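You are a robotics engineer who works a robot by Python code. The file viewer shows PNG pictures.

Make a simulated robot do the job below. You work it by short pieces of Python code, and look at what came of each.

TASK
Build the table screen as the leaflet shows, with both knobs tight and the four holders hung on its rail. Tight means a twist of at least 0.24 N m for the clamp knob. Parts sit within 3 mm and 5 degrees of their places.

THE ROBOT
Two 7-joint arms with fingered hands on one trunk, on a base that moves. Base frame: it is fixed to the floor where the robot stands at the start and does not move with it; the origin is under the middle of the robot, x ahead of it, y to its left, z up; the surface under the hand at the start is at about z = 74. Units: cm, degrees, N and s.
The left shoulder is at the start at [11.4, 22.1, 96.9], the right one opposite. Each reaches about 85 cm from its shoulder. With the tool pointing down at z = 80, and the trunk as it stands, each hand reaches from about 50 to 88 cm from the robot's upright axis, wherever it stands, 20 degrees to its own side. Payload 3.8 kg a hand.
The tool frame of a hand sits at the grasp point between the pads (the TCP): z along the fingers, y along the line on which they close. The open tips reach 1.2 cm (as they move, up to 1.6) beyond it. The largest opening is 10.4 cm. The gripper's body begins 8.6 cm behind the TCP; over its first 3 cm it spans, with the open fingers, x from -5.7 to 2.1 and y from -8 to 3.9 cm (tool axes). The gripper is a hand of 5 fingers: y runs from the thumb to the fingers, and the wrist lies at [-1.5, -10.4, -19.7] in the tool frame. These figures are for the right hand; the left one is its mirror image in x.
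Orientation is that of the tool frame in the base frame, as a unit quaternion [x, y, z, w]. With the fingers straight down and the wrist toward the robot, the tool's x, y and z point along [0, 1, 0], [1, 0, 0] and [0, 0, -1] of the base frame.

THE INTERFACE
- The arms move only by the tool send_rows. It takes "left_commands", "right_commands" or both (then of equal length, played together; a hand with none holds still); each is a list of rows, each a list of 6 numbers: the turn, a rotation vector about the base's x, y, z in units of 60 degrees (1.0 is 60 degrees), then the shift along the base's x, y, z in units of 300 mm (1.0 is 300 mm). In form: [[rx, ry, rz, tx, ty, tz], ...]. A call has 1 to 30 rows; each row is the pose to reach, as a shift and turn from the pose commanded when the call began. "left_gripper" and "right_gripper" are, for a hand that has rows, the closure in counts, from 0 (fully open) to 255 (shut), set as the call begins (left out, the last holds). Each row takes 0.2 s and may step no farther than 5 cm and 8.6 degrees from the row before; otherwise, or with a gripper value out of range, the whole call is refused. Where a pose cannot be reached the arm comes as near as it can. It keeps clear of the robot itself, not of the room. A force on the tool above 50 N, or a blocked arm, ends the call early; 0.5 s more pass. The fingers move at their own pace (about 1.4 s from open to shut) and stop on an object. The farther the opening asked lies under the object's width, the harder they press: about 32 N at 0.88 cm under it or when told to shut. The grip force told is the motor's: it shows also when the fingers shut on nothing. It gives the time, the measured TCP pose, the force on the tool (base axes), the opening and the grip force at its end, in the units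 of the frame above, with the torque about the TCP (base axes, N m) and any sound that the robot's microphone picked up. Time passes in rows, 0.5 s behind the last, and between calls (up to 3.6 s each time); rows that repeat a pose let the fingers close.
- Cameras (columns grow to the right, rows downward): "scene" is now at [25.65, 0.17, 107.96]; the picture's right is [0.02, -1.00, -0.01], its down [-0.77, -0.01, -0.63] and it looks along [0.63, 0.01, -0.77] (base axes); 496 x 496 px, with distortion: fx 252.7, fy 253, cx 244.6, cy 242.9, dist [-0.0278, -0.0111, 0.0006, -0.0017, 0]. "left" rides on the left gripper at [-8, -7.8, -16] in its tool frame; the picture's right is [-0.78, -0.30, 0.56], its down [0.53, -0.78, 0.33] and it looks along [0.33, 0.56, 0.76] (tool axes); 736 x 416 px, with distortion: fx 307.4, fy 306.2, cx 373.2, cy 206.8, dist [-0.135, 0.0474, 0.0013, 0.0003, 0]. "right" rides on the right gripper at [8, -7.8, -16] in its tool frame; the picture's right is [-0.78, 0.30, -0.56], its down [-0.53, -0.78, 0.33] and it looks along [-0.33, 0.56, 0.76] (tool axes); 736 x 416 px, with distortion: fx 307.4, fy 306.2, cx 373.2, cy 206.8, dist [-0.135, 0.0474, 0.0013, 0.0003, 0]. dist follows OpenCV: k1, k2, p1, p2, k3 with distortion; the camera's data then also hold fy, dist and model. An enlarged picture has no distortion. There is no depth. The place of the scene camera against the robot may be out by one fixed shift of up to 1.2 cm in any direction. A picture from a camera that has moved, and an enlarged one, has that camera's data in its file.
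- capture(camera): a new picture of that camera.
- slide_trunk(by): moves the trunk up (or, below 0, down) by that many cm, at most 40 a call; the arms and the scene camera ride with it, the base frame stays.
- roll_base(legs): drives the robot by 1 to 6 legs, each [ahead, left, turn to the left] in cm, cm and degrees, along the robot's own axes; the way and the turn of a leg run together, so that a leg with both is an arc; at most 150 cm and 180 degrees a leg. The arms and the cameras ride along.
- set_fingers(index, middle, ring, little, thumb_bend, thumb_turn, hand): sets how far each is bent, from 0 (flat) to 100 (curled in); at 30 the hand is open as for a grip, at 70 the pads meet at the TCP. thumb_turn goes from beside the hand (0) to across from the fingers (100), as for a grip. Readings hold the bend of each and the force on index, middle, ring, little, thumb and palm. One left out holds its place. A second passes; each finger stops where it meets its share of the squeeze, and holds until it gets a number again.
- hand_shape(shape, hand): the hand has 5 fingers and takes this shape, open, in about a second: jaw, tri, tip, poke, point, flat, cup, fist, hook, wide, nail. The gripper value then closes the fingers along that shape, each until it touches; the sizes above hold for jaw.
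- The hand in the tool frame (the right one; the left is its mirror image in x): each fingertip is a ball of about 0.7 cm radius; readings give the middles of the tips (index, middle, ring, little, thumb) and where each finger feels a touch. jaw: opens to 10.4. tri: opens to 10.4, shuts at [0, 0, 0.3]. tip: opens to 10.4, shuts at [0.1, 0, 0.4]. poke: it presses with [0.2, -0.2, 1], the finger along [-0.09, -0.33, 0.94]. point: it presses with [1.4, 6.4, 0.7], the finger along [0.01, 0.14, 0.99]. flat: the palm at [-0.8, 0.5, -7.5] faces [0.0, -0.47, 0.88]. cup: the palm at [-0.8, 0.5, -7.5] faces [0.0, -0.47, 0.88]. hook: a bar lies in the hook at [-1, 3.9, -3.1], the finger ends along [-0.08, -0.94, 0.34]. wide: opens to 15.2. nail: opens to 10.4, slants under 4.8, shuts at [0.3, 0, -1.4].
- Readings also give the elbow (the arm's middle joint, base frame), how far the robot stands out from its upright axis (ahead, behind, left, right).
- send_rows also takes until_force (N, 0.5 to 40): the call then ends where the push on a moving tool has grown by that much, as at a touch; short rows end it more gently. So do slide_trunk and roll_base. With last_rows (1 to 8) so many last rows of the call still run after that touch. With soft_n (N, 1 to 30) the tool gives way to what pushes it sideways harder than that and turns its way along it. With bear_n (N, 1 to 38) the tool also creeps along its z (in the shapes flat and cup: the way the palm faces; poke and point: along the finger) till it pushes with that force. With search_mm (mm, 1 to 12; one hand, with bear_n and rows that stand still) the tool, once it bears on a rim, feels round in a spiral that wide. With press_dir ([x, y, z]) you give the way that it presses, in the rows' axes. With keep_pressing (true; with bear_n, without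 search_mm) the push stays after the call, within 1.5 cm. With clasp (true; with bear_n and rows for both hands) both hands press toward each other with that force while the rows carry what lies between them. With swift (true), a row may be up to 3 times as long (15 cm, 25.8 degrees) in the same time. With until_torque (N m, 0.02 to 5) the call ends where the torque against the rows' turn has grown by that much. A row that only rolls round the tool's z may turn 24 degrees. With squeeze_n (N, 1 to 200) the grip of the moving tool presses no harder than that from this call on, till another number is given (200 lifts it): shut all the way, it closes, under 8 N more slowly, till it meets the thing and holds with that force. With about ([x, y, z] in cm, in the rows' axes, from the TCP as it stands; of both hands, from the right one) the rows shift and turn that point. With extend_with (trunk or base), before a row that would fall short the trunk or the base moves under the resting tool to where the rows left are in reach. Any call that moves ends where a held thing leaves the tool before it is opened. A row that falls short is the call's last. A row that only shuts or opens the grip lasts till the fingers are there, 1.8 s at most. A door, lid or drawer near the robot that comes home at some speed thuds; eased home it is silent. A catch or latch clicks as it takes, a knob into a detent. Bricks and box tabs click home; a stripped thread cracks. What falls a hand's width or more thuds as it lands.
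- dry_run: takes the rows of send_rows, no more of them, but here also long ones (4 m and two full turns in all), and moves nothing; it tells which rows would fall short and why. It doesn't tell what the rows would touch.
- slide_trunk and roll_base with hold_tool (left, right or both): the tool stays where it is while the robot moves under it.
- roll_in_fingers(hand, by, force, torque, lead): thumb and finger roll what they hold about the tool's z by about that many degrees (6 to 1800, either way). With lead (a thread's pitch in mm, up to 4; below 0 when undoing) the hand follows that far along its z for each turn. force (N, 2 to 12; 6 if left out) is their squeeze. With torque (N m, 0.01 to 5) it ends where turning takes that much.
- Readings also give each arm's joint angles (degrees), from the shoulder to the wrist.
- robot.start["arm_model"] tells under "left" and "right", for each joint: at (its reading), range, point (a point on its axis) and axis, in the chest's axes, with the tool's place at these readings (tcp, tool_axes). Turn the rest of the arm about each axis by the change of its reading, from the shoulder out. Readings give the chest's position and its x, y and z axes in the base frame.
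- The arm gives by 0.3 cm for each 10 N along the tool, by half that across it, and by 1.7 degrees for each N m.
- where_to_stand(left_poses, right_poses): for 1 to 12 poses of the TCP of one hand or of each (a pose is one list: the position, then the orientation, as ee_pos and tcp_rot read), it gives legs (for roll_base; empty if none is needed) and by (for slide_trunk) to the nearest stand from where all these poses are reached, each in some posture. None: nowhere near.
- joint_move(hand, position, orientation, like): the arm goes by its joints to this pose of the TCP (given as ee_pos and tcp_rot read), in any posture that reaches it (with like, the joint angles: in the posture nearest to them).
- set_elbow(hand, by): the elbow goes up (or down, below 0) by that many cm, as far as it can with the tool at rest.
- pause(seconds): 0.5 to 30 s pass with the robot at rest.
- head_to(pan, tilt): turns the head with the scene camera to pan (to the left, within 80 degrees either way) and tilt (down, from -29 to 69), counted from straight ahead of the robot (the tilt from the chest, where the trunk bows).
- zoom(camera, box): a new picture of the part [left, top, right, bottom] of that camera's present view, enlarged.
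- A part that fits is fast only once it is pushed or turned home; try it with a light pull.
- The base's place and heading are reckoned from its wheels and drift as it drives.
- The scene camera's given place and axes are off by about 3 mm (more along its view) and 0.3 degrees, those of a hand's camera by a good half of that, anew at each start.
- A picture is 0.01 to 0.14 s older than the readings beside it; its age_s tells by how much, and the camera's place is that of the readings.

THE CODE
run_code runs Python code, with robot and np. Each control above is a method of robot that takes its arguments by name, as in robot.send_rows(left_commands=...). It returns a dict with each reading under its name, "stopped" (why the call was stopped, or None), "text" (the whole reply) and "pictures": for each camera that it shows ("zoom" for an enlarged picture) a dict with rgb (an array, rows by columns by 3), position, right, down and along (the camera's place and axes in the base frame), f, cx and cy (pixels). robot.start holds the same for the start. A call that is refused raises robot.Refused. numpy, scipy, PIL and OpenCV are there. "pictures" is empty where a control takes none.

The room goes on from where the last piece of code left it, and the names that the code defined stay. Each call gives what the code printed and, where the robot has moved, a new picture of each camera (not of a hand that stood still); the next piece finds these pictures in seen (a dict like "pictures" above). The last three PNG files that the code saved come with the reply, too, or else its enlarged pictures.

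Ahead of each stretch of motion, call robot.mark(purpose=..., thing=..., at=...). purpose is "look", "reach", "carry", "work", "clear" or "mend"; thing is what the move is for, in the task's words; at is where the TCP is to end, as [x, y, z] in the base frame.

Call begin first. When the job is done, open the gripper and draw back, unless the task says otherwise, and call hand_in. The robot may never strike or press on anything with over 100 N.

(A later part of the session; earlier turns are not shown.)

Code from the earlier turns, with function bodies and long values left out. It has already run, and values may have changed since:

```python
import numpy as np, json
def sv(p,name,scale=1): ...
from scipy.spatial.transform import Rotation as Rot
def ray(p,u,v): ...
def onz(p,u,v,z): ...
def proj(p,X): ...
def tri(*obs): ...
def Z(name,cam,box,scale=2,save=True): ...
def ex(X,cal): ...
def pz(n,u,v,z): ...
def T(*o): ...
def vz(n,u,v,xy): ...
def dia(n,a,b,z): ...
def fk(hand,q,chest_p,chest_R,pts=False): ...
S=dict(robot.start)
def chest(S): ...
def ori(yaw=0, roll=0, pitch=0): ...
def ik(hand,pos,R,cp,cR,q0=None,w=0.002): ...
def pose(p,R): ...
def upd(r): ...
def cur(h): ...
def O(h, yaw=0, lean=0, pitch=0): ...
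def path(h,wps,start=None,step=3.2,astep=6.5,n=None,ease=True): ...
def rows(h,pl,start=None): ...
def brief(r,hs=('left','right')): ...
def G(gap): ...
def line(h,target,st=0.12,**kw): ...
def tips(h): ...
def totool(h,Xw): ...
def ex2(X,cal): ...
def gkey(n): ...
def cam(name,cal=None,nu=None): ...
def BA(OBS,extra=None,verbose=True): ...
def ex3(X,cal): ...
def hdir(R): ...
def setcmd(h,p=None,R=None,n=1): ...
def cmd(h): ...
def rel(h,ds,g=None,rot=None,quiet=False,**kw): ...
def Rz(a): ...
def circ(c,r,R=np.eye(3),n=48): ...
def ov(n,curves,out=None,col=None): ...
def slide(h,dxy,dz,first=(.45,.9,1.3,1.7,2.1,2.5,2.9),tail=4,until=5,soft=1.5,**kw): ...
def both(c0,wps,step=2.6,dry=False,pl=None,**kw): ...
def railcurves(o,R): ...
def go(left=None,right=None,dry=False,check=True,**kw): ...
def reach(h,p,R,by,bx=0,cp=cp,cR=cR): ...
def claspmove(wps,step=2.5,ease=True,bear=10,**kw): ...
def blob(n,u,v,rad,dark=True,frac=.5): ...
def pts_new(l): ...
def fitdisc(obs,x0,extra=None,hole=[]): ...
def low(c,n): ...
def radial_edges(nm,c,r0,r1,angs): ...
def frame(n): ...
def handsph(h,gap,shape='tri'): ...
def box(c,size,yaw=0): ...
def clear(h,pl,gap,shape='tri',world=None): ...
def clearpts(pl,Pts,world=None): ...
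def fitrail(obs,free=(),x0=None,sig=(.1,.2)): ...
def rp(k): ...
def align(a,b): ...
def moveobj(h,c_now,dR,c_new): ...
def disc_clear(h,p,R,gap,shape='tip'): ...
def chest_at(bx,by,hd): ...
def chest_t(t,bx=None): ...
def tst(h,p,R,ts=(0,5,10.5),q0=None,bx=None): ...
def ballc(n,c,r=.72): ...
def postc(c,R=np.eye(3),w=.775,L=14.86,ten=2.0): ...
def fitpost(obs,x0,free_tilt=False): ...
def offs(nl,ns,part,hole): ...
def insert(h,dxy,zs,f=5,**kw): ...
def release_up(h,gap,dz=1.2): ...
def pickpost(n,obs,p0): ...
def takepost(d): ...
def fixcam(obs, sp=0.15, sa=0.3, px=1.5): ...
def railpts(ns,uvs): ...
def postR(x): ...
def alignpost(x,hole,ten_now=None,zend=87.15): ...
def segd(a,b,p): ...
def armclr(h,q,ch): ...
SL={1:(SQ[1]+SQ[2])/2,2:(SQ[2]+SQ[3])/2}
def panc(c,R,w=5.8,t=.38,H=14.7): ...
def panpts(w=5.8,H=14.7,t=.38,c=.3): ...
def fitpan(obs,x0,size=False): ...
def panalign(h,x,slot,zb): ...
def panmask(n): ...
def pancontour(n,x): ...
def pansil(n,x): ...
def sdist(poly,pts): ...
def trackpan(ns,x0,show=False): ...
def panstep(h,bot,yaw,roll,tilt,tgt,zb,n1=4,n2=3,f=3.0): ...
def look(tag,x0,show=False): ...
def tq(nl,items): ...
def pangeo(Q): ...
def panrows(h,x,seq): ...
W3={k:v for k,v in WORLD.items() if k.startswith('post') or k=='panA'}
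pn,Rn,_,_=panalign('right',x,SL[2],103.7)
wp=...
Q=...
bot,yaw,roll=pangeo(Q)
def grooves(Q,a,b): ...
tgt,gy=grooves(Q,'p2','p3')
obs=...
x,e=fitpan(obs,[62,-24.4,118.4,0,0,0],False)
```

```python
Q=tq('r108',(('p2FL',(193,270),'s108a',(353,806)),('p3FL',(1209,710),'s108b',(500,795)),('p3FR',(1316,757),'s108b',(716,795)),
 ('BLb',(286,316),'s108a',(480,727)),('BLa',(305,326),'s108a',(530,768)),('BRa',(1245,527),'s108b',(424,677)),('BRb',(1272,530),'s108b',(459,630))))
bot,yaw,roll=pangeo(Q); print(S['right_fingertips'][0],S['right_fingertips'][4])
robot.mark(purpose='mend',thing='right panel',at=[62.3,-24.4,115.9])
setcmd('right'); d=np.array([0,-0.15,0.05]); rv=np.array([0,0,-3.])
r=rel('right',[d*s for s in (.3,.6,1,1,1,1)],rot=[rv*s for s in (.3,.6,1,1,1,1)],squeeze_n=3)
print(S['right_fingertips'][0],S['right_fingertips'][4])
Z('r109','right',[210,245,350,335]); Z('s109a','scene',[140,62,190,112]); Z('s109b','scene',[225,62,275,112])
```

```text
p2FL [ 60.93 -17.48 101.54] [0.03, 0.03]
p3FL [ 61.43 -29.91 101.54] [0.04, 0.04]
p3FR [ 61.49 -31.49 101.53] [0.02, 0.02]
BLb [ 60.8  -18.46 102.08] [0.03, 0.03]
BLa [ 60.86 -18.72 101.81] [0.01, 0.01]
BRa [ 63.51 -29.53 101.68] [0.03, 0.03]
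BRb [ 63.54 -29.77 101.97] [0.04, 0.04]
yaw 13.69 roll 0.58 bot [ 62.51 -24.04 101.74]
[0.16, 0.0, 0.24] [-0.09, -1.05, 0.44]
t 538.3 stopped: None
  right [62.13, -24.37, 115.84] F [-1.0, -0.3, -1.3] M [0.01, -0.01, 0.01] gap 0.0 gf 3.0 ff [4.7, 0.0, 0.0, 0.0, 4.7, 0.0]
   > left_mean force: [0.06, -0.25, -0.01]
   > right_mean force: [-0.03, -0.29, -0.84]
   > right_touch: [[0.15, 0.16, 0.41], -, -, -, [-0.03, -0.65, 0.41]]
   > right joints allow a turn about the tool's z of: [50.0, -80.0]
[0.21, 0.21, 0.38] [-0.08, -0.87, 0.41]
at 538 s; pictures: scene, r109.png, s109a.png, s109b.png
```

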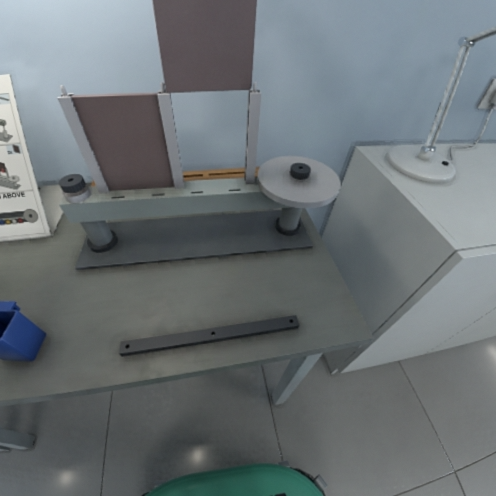

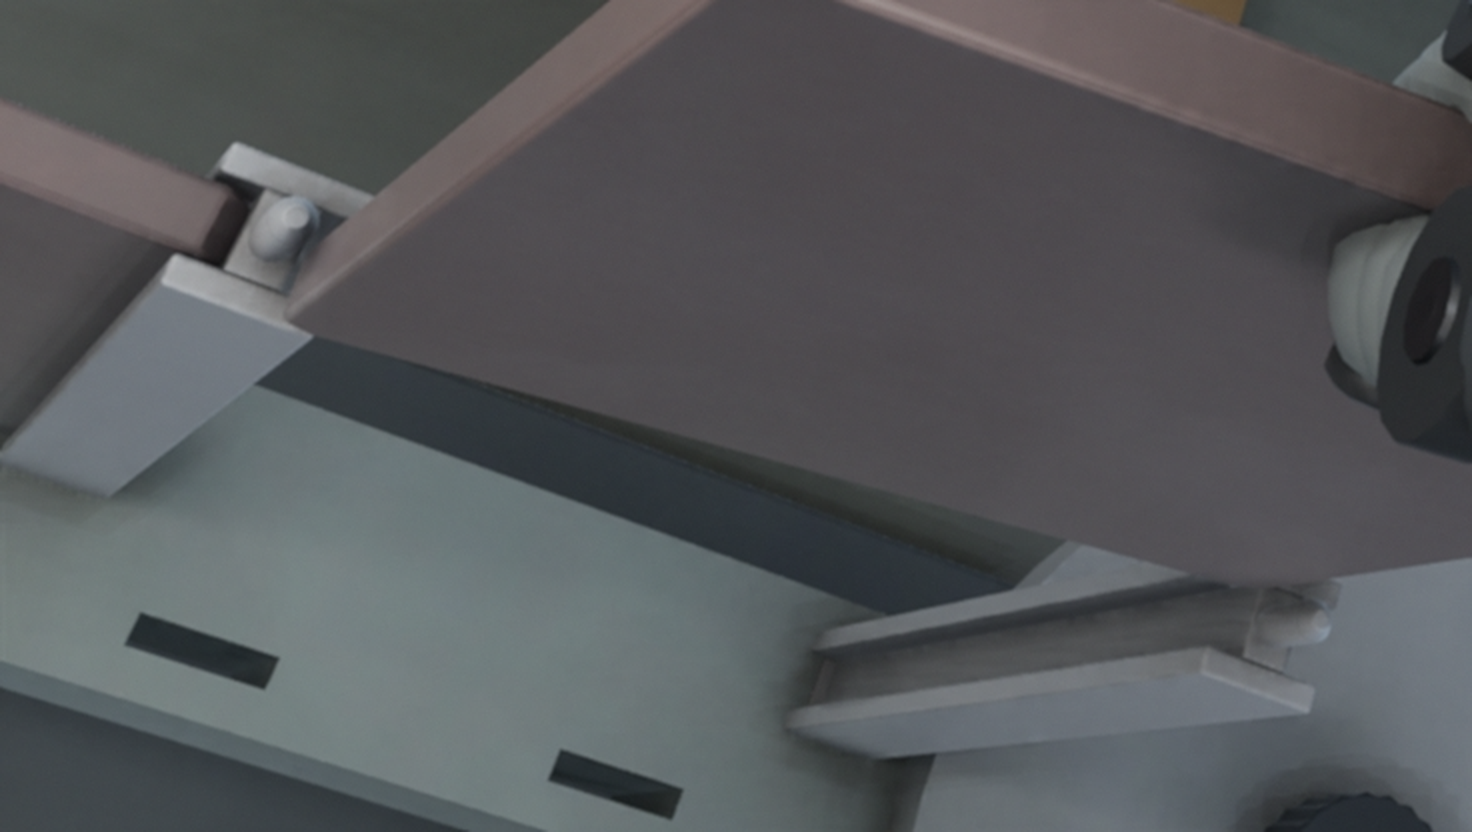

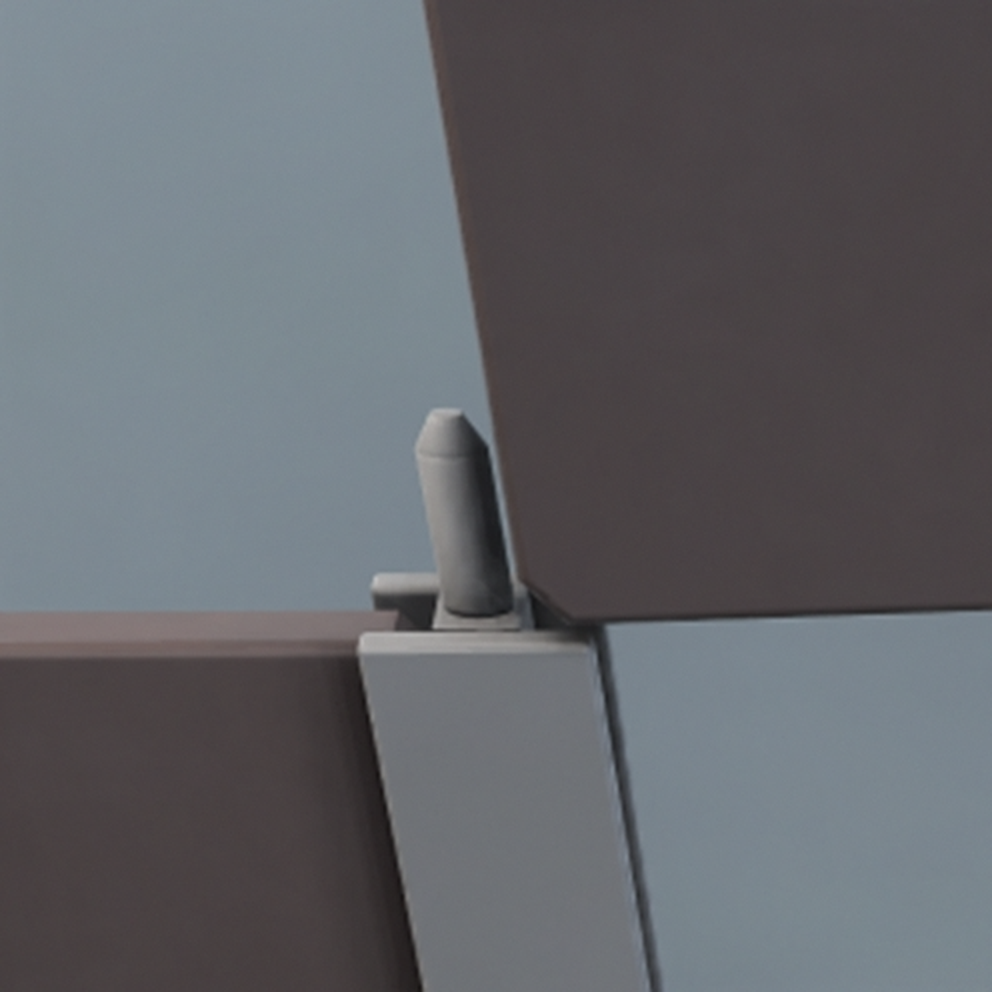

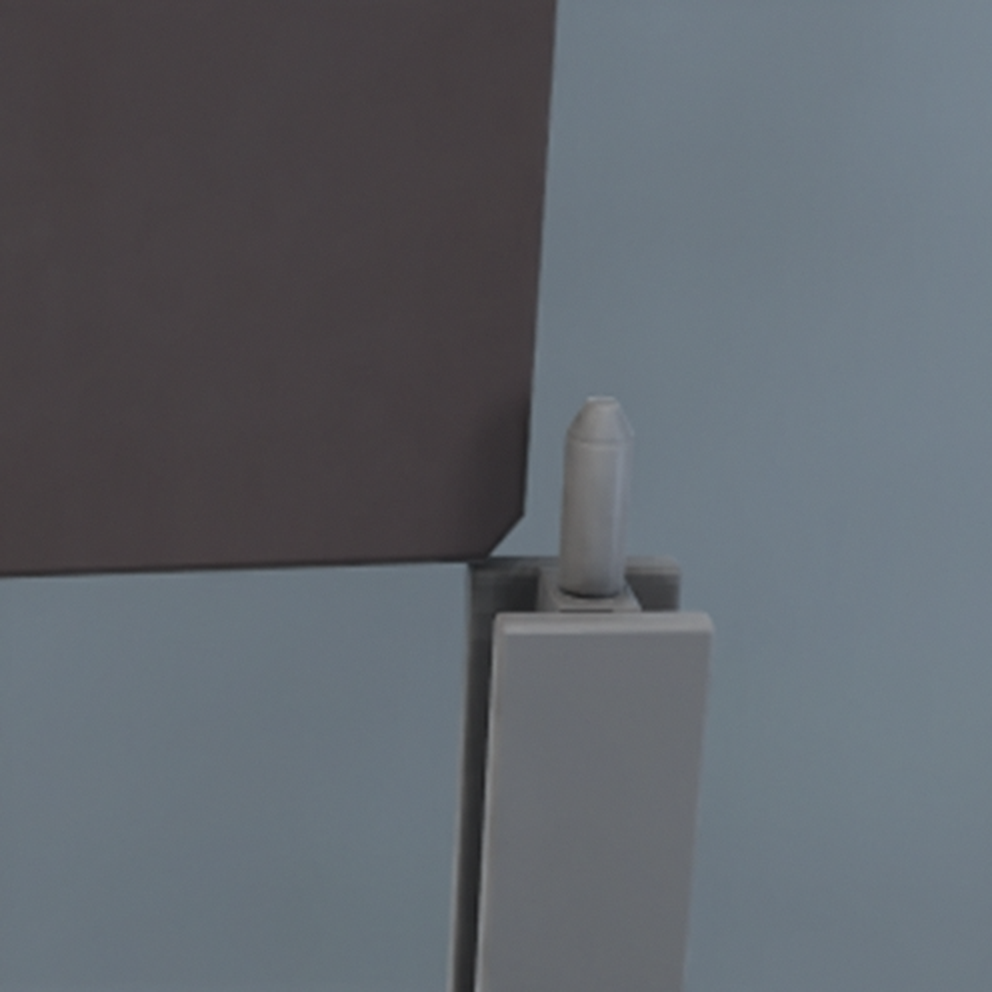

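```python
Q=tq('r109',(('p2FL',(163,285),'s109a',(359,653)),('p2FR',(309,339),'s109a',(594,652)),('p3FL',(1203,672),'s109b',(496,634)),('p3FR',(1308,713),'s109b',(713,634)),
 ('BLb',(286,316),'s109a',(523,577)),('BLa',(305,329),'s109a',(573,623)),('BRa',(1234,583),'s109b',(485,559)),('BRb',(1258,586),'s109b',(524,513))))
bot,yaw,roll=pangeo(Q); tgt,gy=grooves(Q,'p2','p3')
assert abs(yaw-gy)<10
r=panstep('right',bot,yaw-(gy-2.43),roll,0.0,tgt,101.8,n1=5,f=5)
print(S['right_fingertips'][0],S['right_fingertips'][4])
Z('r110','right',[210,245,350,335]); Z('s110a','scene',[140,62,190,112]); Z('s110b','scene',[225,62,275,112])
```

```text
p2FL [ 60.9  -17.45 101.55] [0.01, 0.01]
p2FR [ 60.98 -19.   101.54] [0.03, 0.03]
p3FL [ 61.44 -29.88 101.55] [0.03, 0.03]
p3FR [ 61.49 -31.45 101.53] [0.0, 0.0]
BLb [ 61.   -18.62 102.  ] [0.01, 0.01]
BLa [ 61.02 -18.89 101.71] [0.02, 0.02]
BRa [ 62.5  -29.88 101.71] [0.01, 0.01]
BRb [ 62.51 -30.12 101.99] [0.05, 0.05]
yaw 7.59 roll 0.03 bot [ 62.09 -24.34 101.71]
grooves [ 61.71 -18.19 101.54] [ 62.24 -30.63 101.54] yaw 2.41 span 12.45
d [-0.12 -0.07  0.09] rot [-0.03  0.   -5.18]
t 539.8 stopped: None
  right [62.21, -24.61, 116.19] F [0.4, -1.0, 0.1] M [0.01, 0.04, 0.02] gap 0.0 gf 2.8 ff [5.4, 0.0, 0.0, 0.0, 5.4, 0.0]
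   > right_touch: [[0.19, -0.08, 0.29], -, -, -, [-0.08, -0.7, 0.34]]
   > right joints allow a turn about the tool's z of: [40.0, -80.0]
[0.2, 0.21, 0.24] [-0.21, -1.0, 0.39]
at 540 s; pictures: scene, right, r110.png, s110a.png, s110b.png
```

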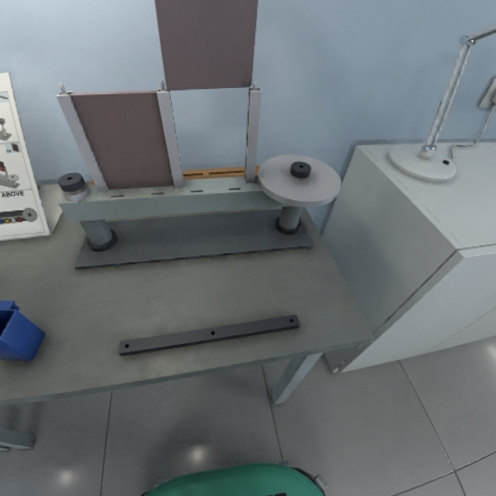

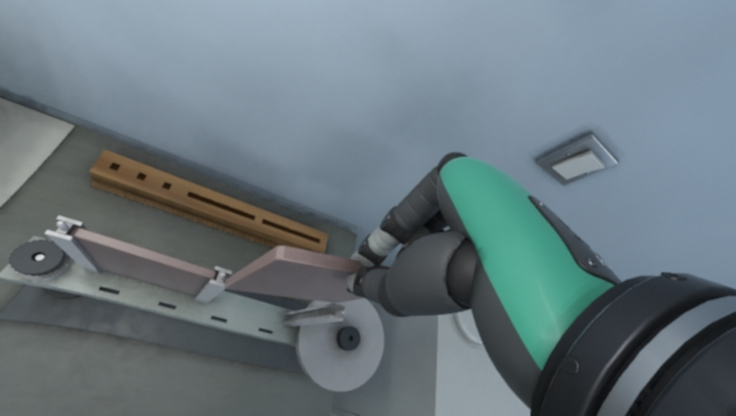

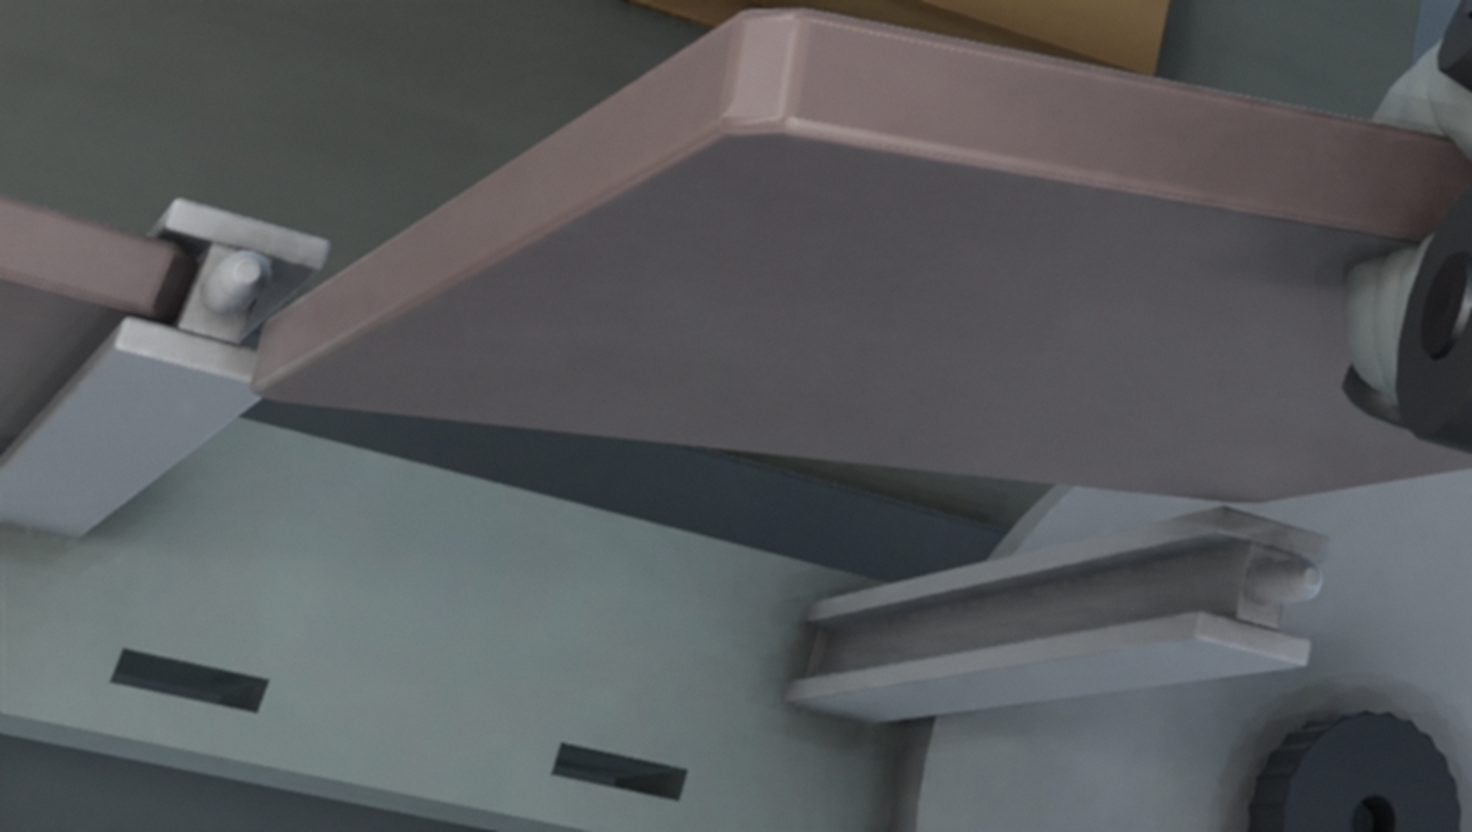

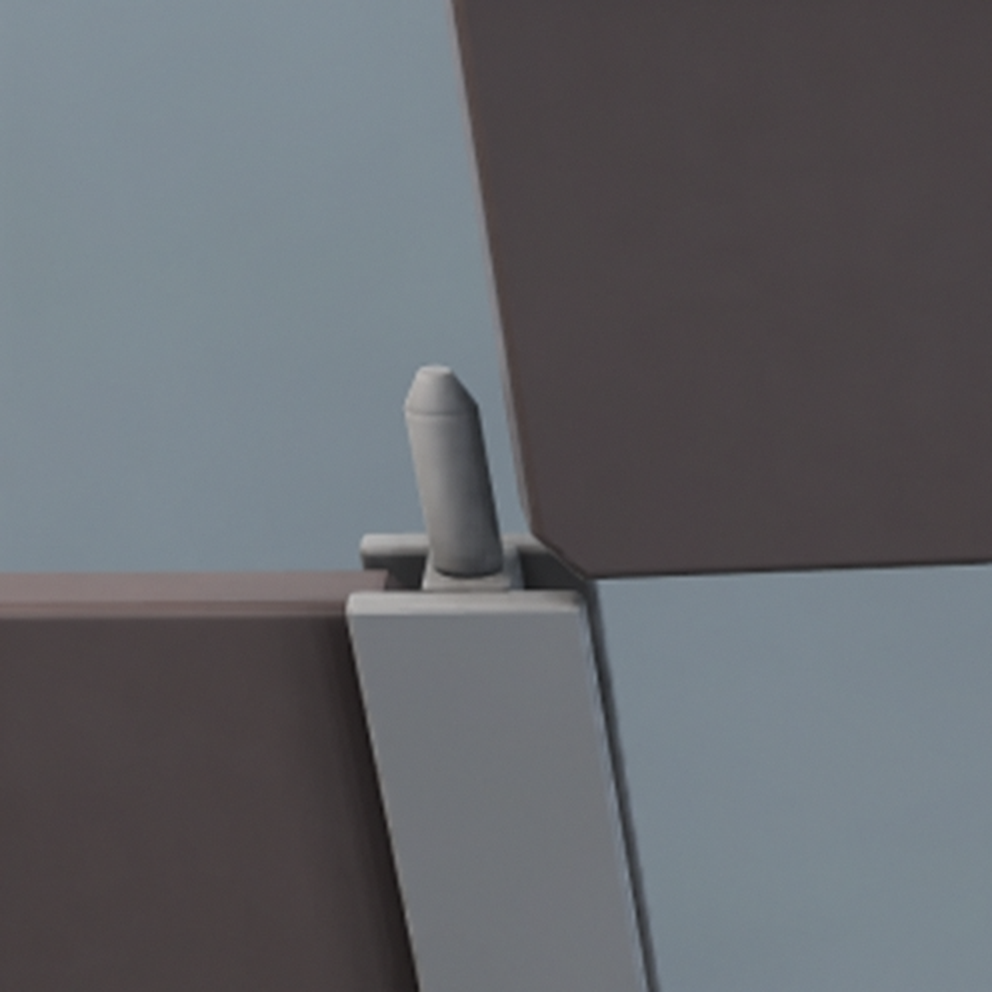

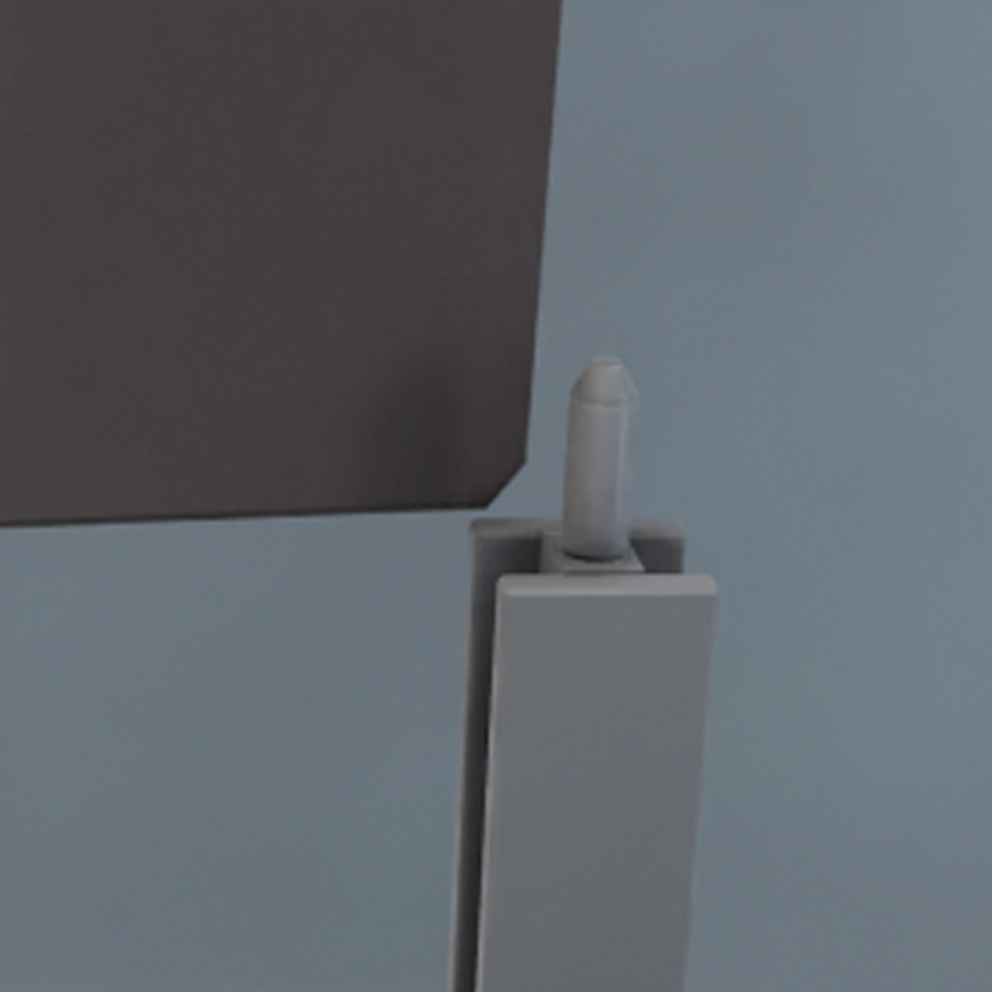

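```python
Q=tq('r110',(('p2FL',(117,347),'s110a',(347,614)),('p3FL',(1196,640),'s110b',(498,596)),('p3FR',(1304,666),'s110b',(718,596)),
 ('BLb',(252,388),'s110a',(534,534)),('BLa',(272,399),'s110a',(585,580)),('BRa',(1232,500),'s110b',(486,509)),('BRb',(1260,501),'s110b',(526,463))))
bot,yaw,roll=pangeo(Q)
Q['p2FR']=Q['p2FL']+Rz(2.4)@[0,-1.55,0]; tgt,gy=grooves(Q,'p2','p3')
def pancorr(h,bot,yaw,roll,tgt,gy,zb,n=3):
    dR=Rz(gy)@(Rot.from_rotvec(np.radians([roll,0,0])).as_matrix()@Rz(yaw)).T; p,R=cur(h); rv=np.degrees(Rot.from_matrix(dR).as_rotvec())
    d1=np.r_[tgt[:2],zb]+dR@(p-bot)-p; print('d',d1.round(2),'rot',rv.round(2)); ss=[.35,.75,1] if n==3 else np.linspace(0,1,n+1)[1:]
    r=rel(h,[d1*s for s in ss],rot=[rv*s for s in ss]); print(S[h+'_fingertips'][0],S[h+'_fingertips'][4]); return r
assert abs(yaw-gy)<12
r=pancorr('right',bot,yaw,roll,tgt,gy,101.8)
Z('r111','right',[210,245,350,335]); Z('s111a','scene',[140,62,190,112]); Z('s111b','scene',[225,62,275,112])
```

```text
p2FL [ 60.85 -17.49 101.56] [0.05, 0.05]
p3FL [ 61.23 -29.89 101.62] [0.09, 0.09]
p3FR [ 61.33 -31.47 101.59] [0.05, 0.05]
BLb [ 60.77 -18.82 102.08] [0.01, 0.01]
BLa [ 60.78 -19.09 101.8 ] [0.01, 0.01]
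BRa [ 62.93 -29.97 101.67] [0.03, 0.03]
BRb [ 62.96 -30.23 101.95] [0.01, 0.01]
yaw 11.04 roll 0.65 bot [ 62.19 -24.46 101.73]
grooves [ 61.65 -18.24 101.56] [ 62.05 -30.65 101.61] yaw 1.83 span 12.42
d [-0.34  0.18  0.07] rot [-0.64  0.05 -9.21]
t 541.0 stopped: None
  right [61.99, -24.39, 116.12] F [0.6, 0.2, 0.2] M [-0.01, -0.01, -0.01] gap 0.0 gf 3.0 ff [6.2, 0.0, 0.0, 0.0, 6.0, 0.1]
   > right_touch: [[0.25, 0.01, 0.34], -, -, -, [-0.11, -0.85, 0.34]]
   > right joints allow a turn about the tool's z of: [30.0, -90.0]
[0.19, 0.15, 0.25] [-0.31, -0.98, 0.43]
at 541 s; pictures: scene, right, r111.png, s111a.png, s111b.png
```

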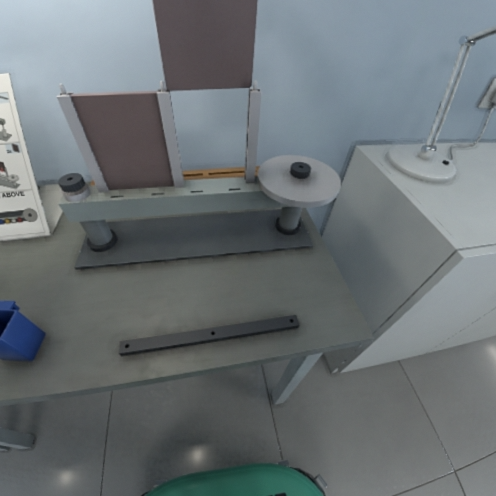

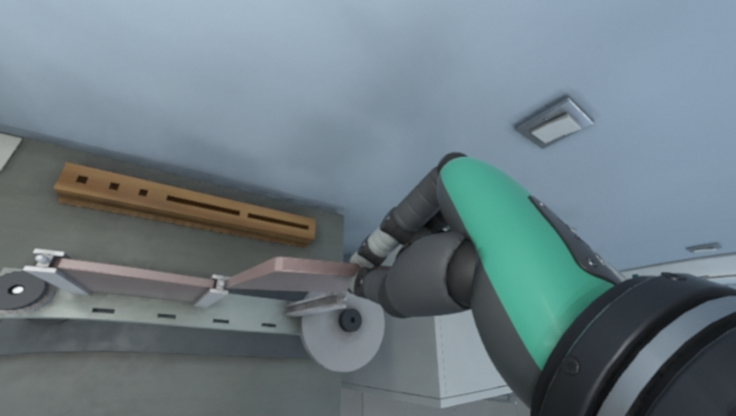

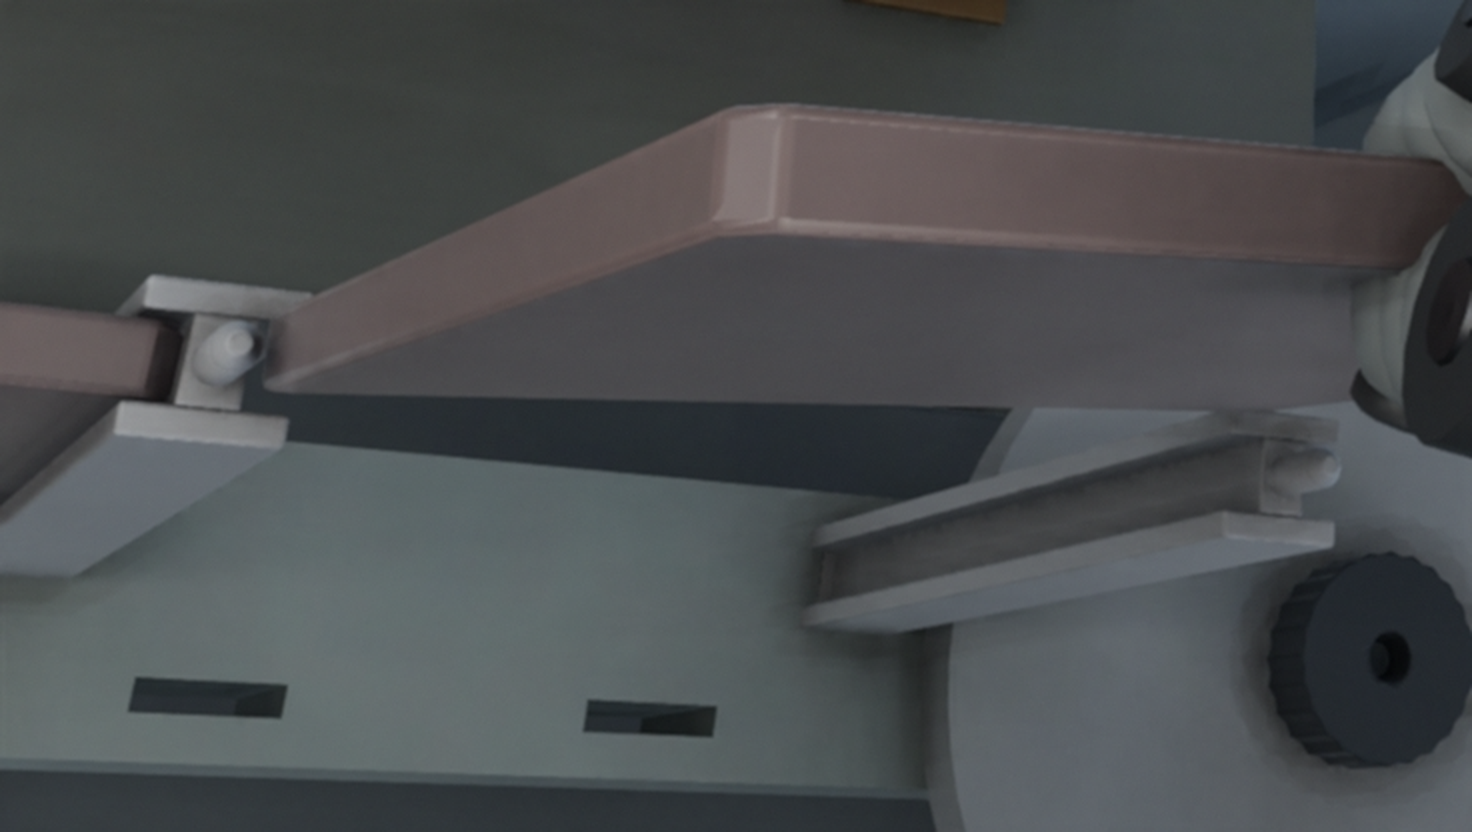

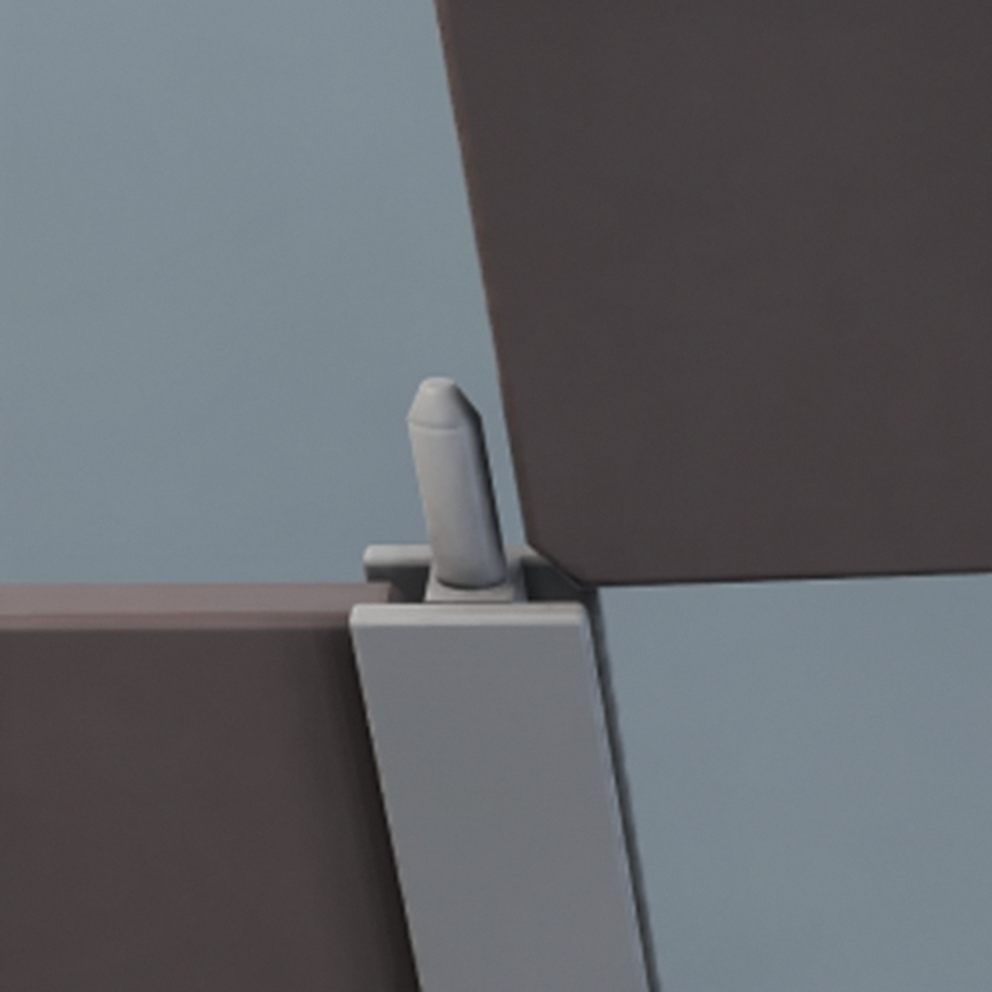

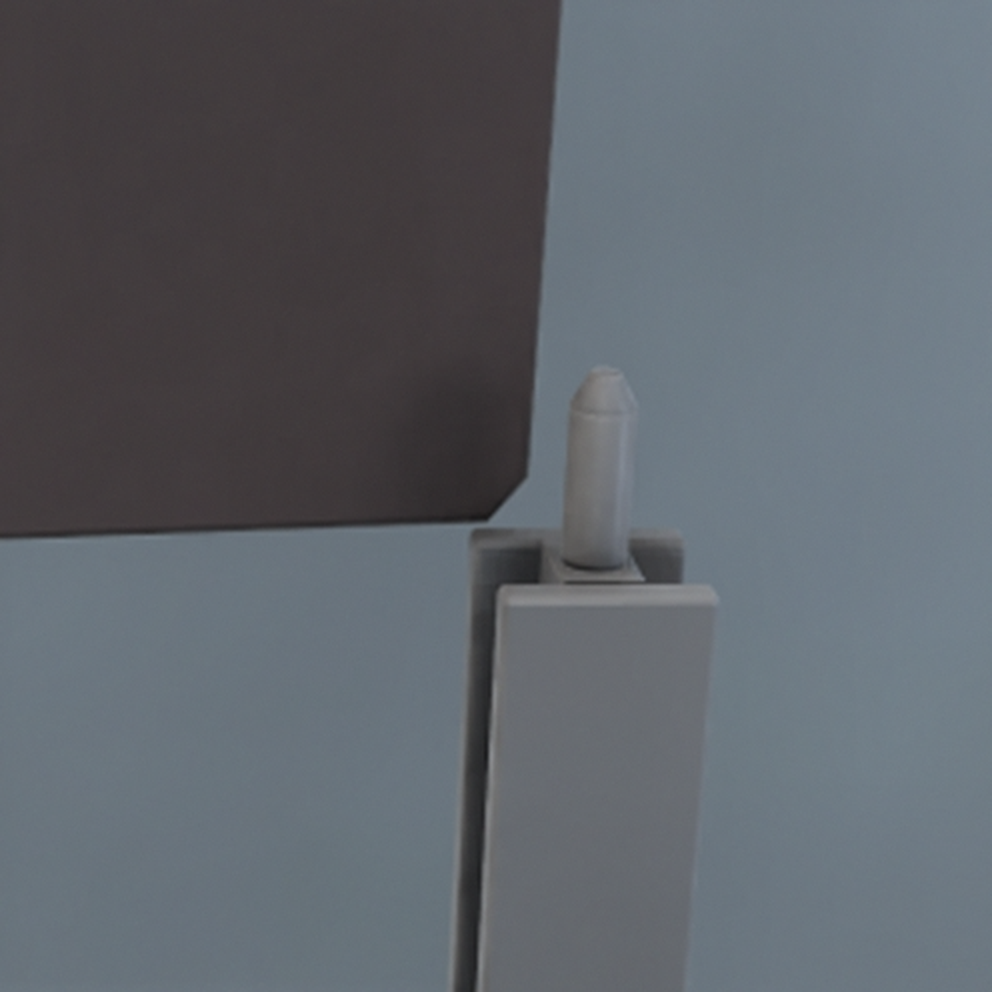

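```python
Q=tq('r111',(('p2FL',(116,432),'s111a',(351,626)),('p2FR',(282,447),'s111a',(584,625)),('p3FL',(1224,538),'s111b',(499,606)),('p3FR',(1333,548),'s111b',(718,606)),
 ('BLb',(265,387),'s111a',(529,541)),('BLa',(285,392),'s111a',(581,587)),('BRa',(1243,411),'s111b',(488,521)),('BRb',(1270,409),'s111b',(528,476))))
bot,yaw,roll=pangeo(Q); tgt,gy=grooves(Q,'p2','p3')
r=upd(robot.pause(seconds=1.0)); brief(r,('right',)); print(S['right_fingertips'][0],S['right_fingertips'][4],S['right_bend'])
Z('r112','right',[210,245,350,335]); Z('s112a','scene',[140,62,190,112]); Z('s112b','scene',[225,62,275,112])
```

```text
p2FL [ 61.02 -17.43 101.5 ] [0.01, 0.01]
p2FR [ 61.09 -18.99 101.49] [0.01, 0.01]
p3FL [ 61.5  -29.87 101.52] [0.01, 0.01]
p3FR [ 61.57 -31.47 101.5 ] [0.02, 0.02]
BLb [ 61.59 -18.63 101.86] [0.01, 0.01]
BLa [ 61.63 -18.91 101.56] [0.04, 0.04]
BRa [ 63.05 -29.96 101.6 ] [0.03, 0.03]
BRb [ 63.07 -30.22 101.88] [0.05, 0.05]
yaw 7.28 roll -0.15 bot [ 62.67 -24.39 101.59]
grooves [ 61.83 -18.18 101.49] [ 62.3  -30.64 101.51] yaw 2.2 span 12.47
t 542.0 stopped: None
  right [61.96, -24.37, 116.12] F [-0.8, -0.4, -0.8] M [-0.02, -0.01, 0.0] gap 0.0 gf 3.5 ff [6.2, 0.0, 0.0, 0.1, 6.1, 0.0]
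   > left_mean force: [0.09, -0.08, 0.0]
   > right_mean force: [-0.14, 0.03, -0.74]
   > right_touch: [[0.19, 0.04, 0.3], -, -, -, [-0.19, -0.81, 0.42]]
[0.19, 0.15, 0.25] [-0.31, -0.98, 0.43] [70.0, 97.0, 99.0, 99.0, 70.0, 100.0]
at 543 s; pictures: scene, r112.png, s112a.png, s112b.png
```

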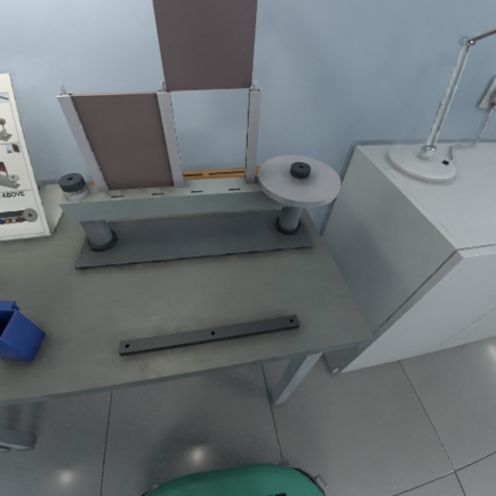

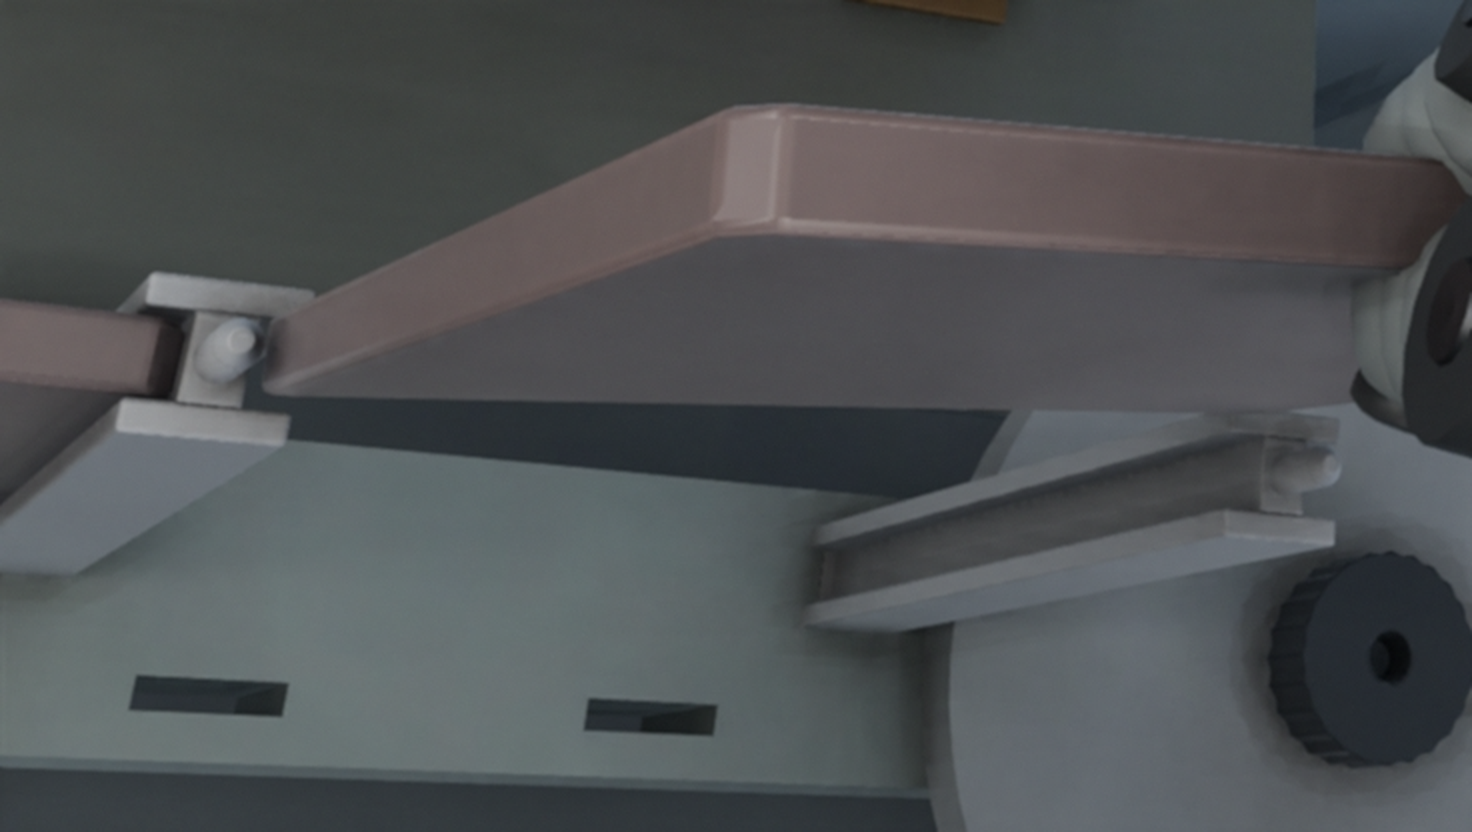

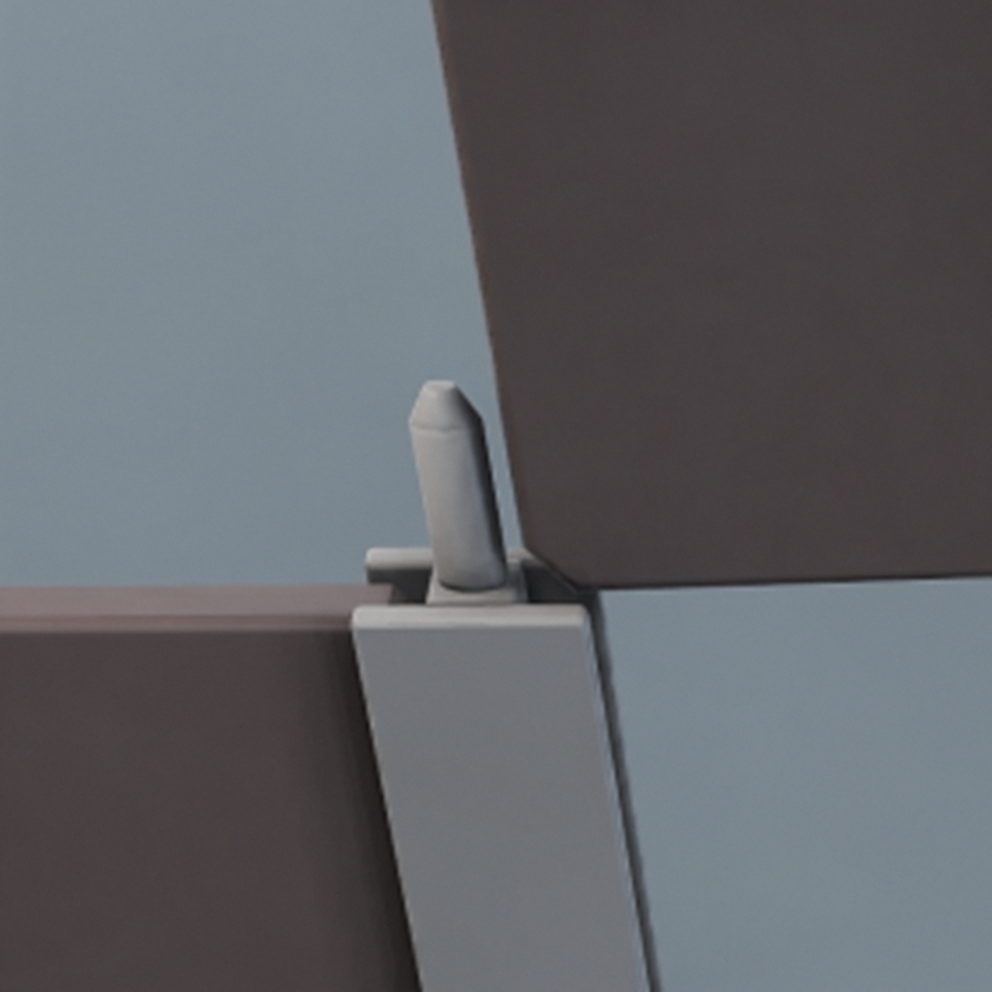

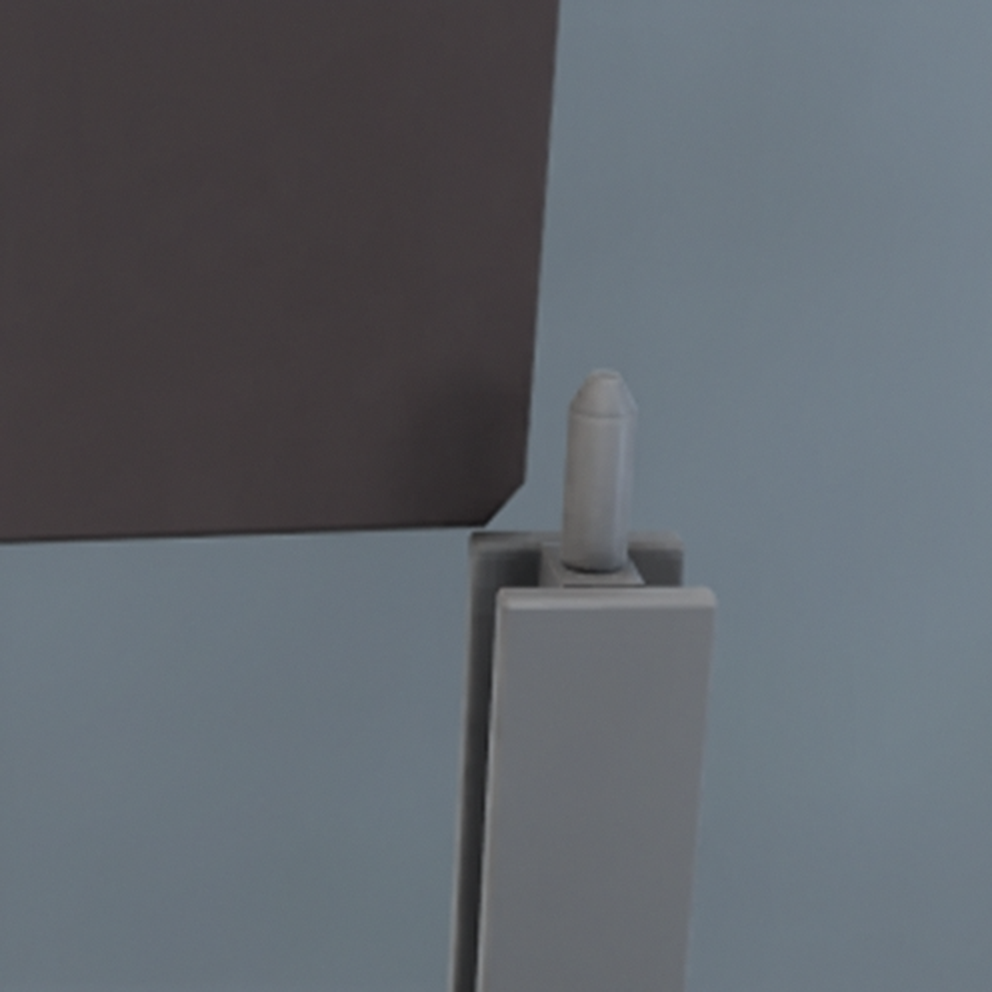

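```python
def pancorr(h,bot,yaw,roll,tilt,tgt,gy,zb,n=4):
    dR=Rz(gy)@(Rot.from_rotvec(np.radians([roll,tilt,0])).as_matrix()@Rz(yaw)).T; p,R=cur(h); rv=np.degrees(Rot.from_matrix(dR).as_rotvec())
    d1=np.r_[tgt[:2],zb]+dR@(p-bot)-p; print('d',d1.round(2),'rot',rv.round(2)); ss=[.2,.5,.8,1]
    r=rel(h,[np.r_[d1[:2]*s,d1[2]*min(1,2.5*s)] for s in ss],rot=[rv*s for s in ss]); print(S[h+'_fingertips'][0],S[h+'_fingertips'][4]); return r
pin=tips('right')[[0,4]].mean(0); tilt=np.degrees(np.arctan2(pin[0]-bot[0],pin[2]-bot[2])); print(pin,tilt)
r=pancorr('right',bot+[-.04,.02,0],yaw,roll,tilt*.75,tgt,gy,101.72)
Z('r113','right',[210,245,350,335]); Z('s113a','scene',[140,62,190,112]); Z('s113b','scene',[225,62,275,112])
```

```text
[ 61.554 -24.311 115.769] -4.5103005460078425
d [ 0.29 -0.1   0.15] rot [ 0.3   3.37 -5.08]
t 548.2 stopped: None
  right [62.15, -24.51, 116.23] F [-0.2, -0.3, -1.1] M [-0.02, 0.01, 0.0] gap 0.0 gf 3.0 ff [5.9, 0.0, 0.0, 0.1, 5.8, 0.0]
   > right_touch: [[0.2, -0.14, 0.28], -, -, -, [-0.2, -0.81, 0.41]]
   > right joints allow a turn about the tool's z of: [20.0, -90.0]
[0.19, 0.15, 0.25] [-0.31, -0.98, 0.43]
at 548 s; pictures: scene, right, r113.png, s113a.png, s113b.png
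```

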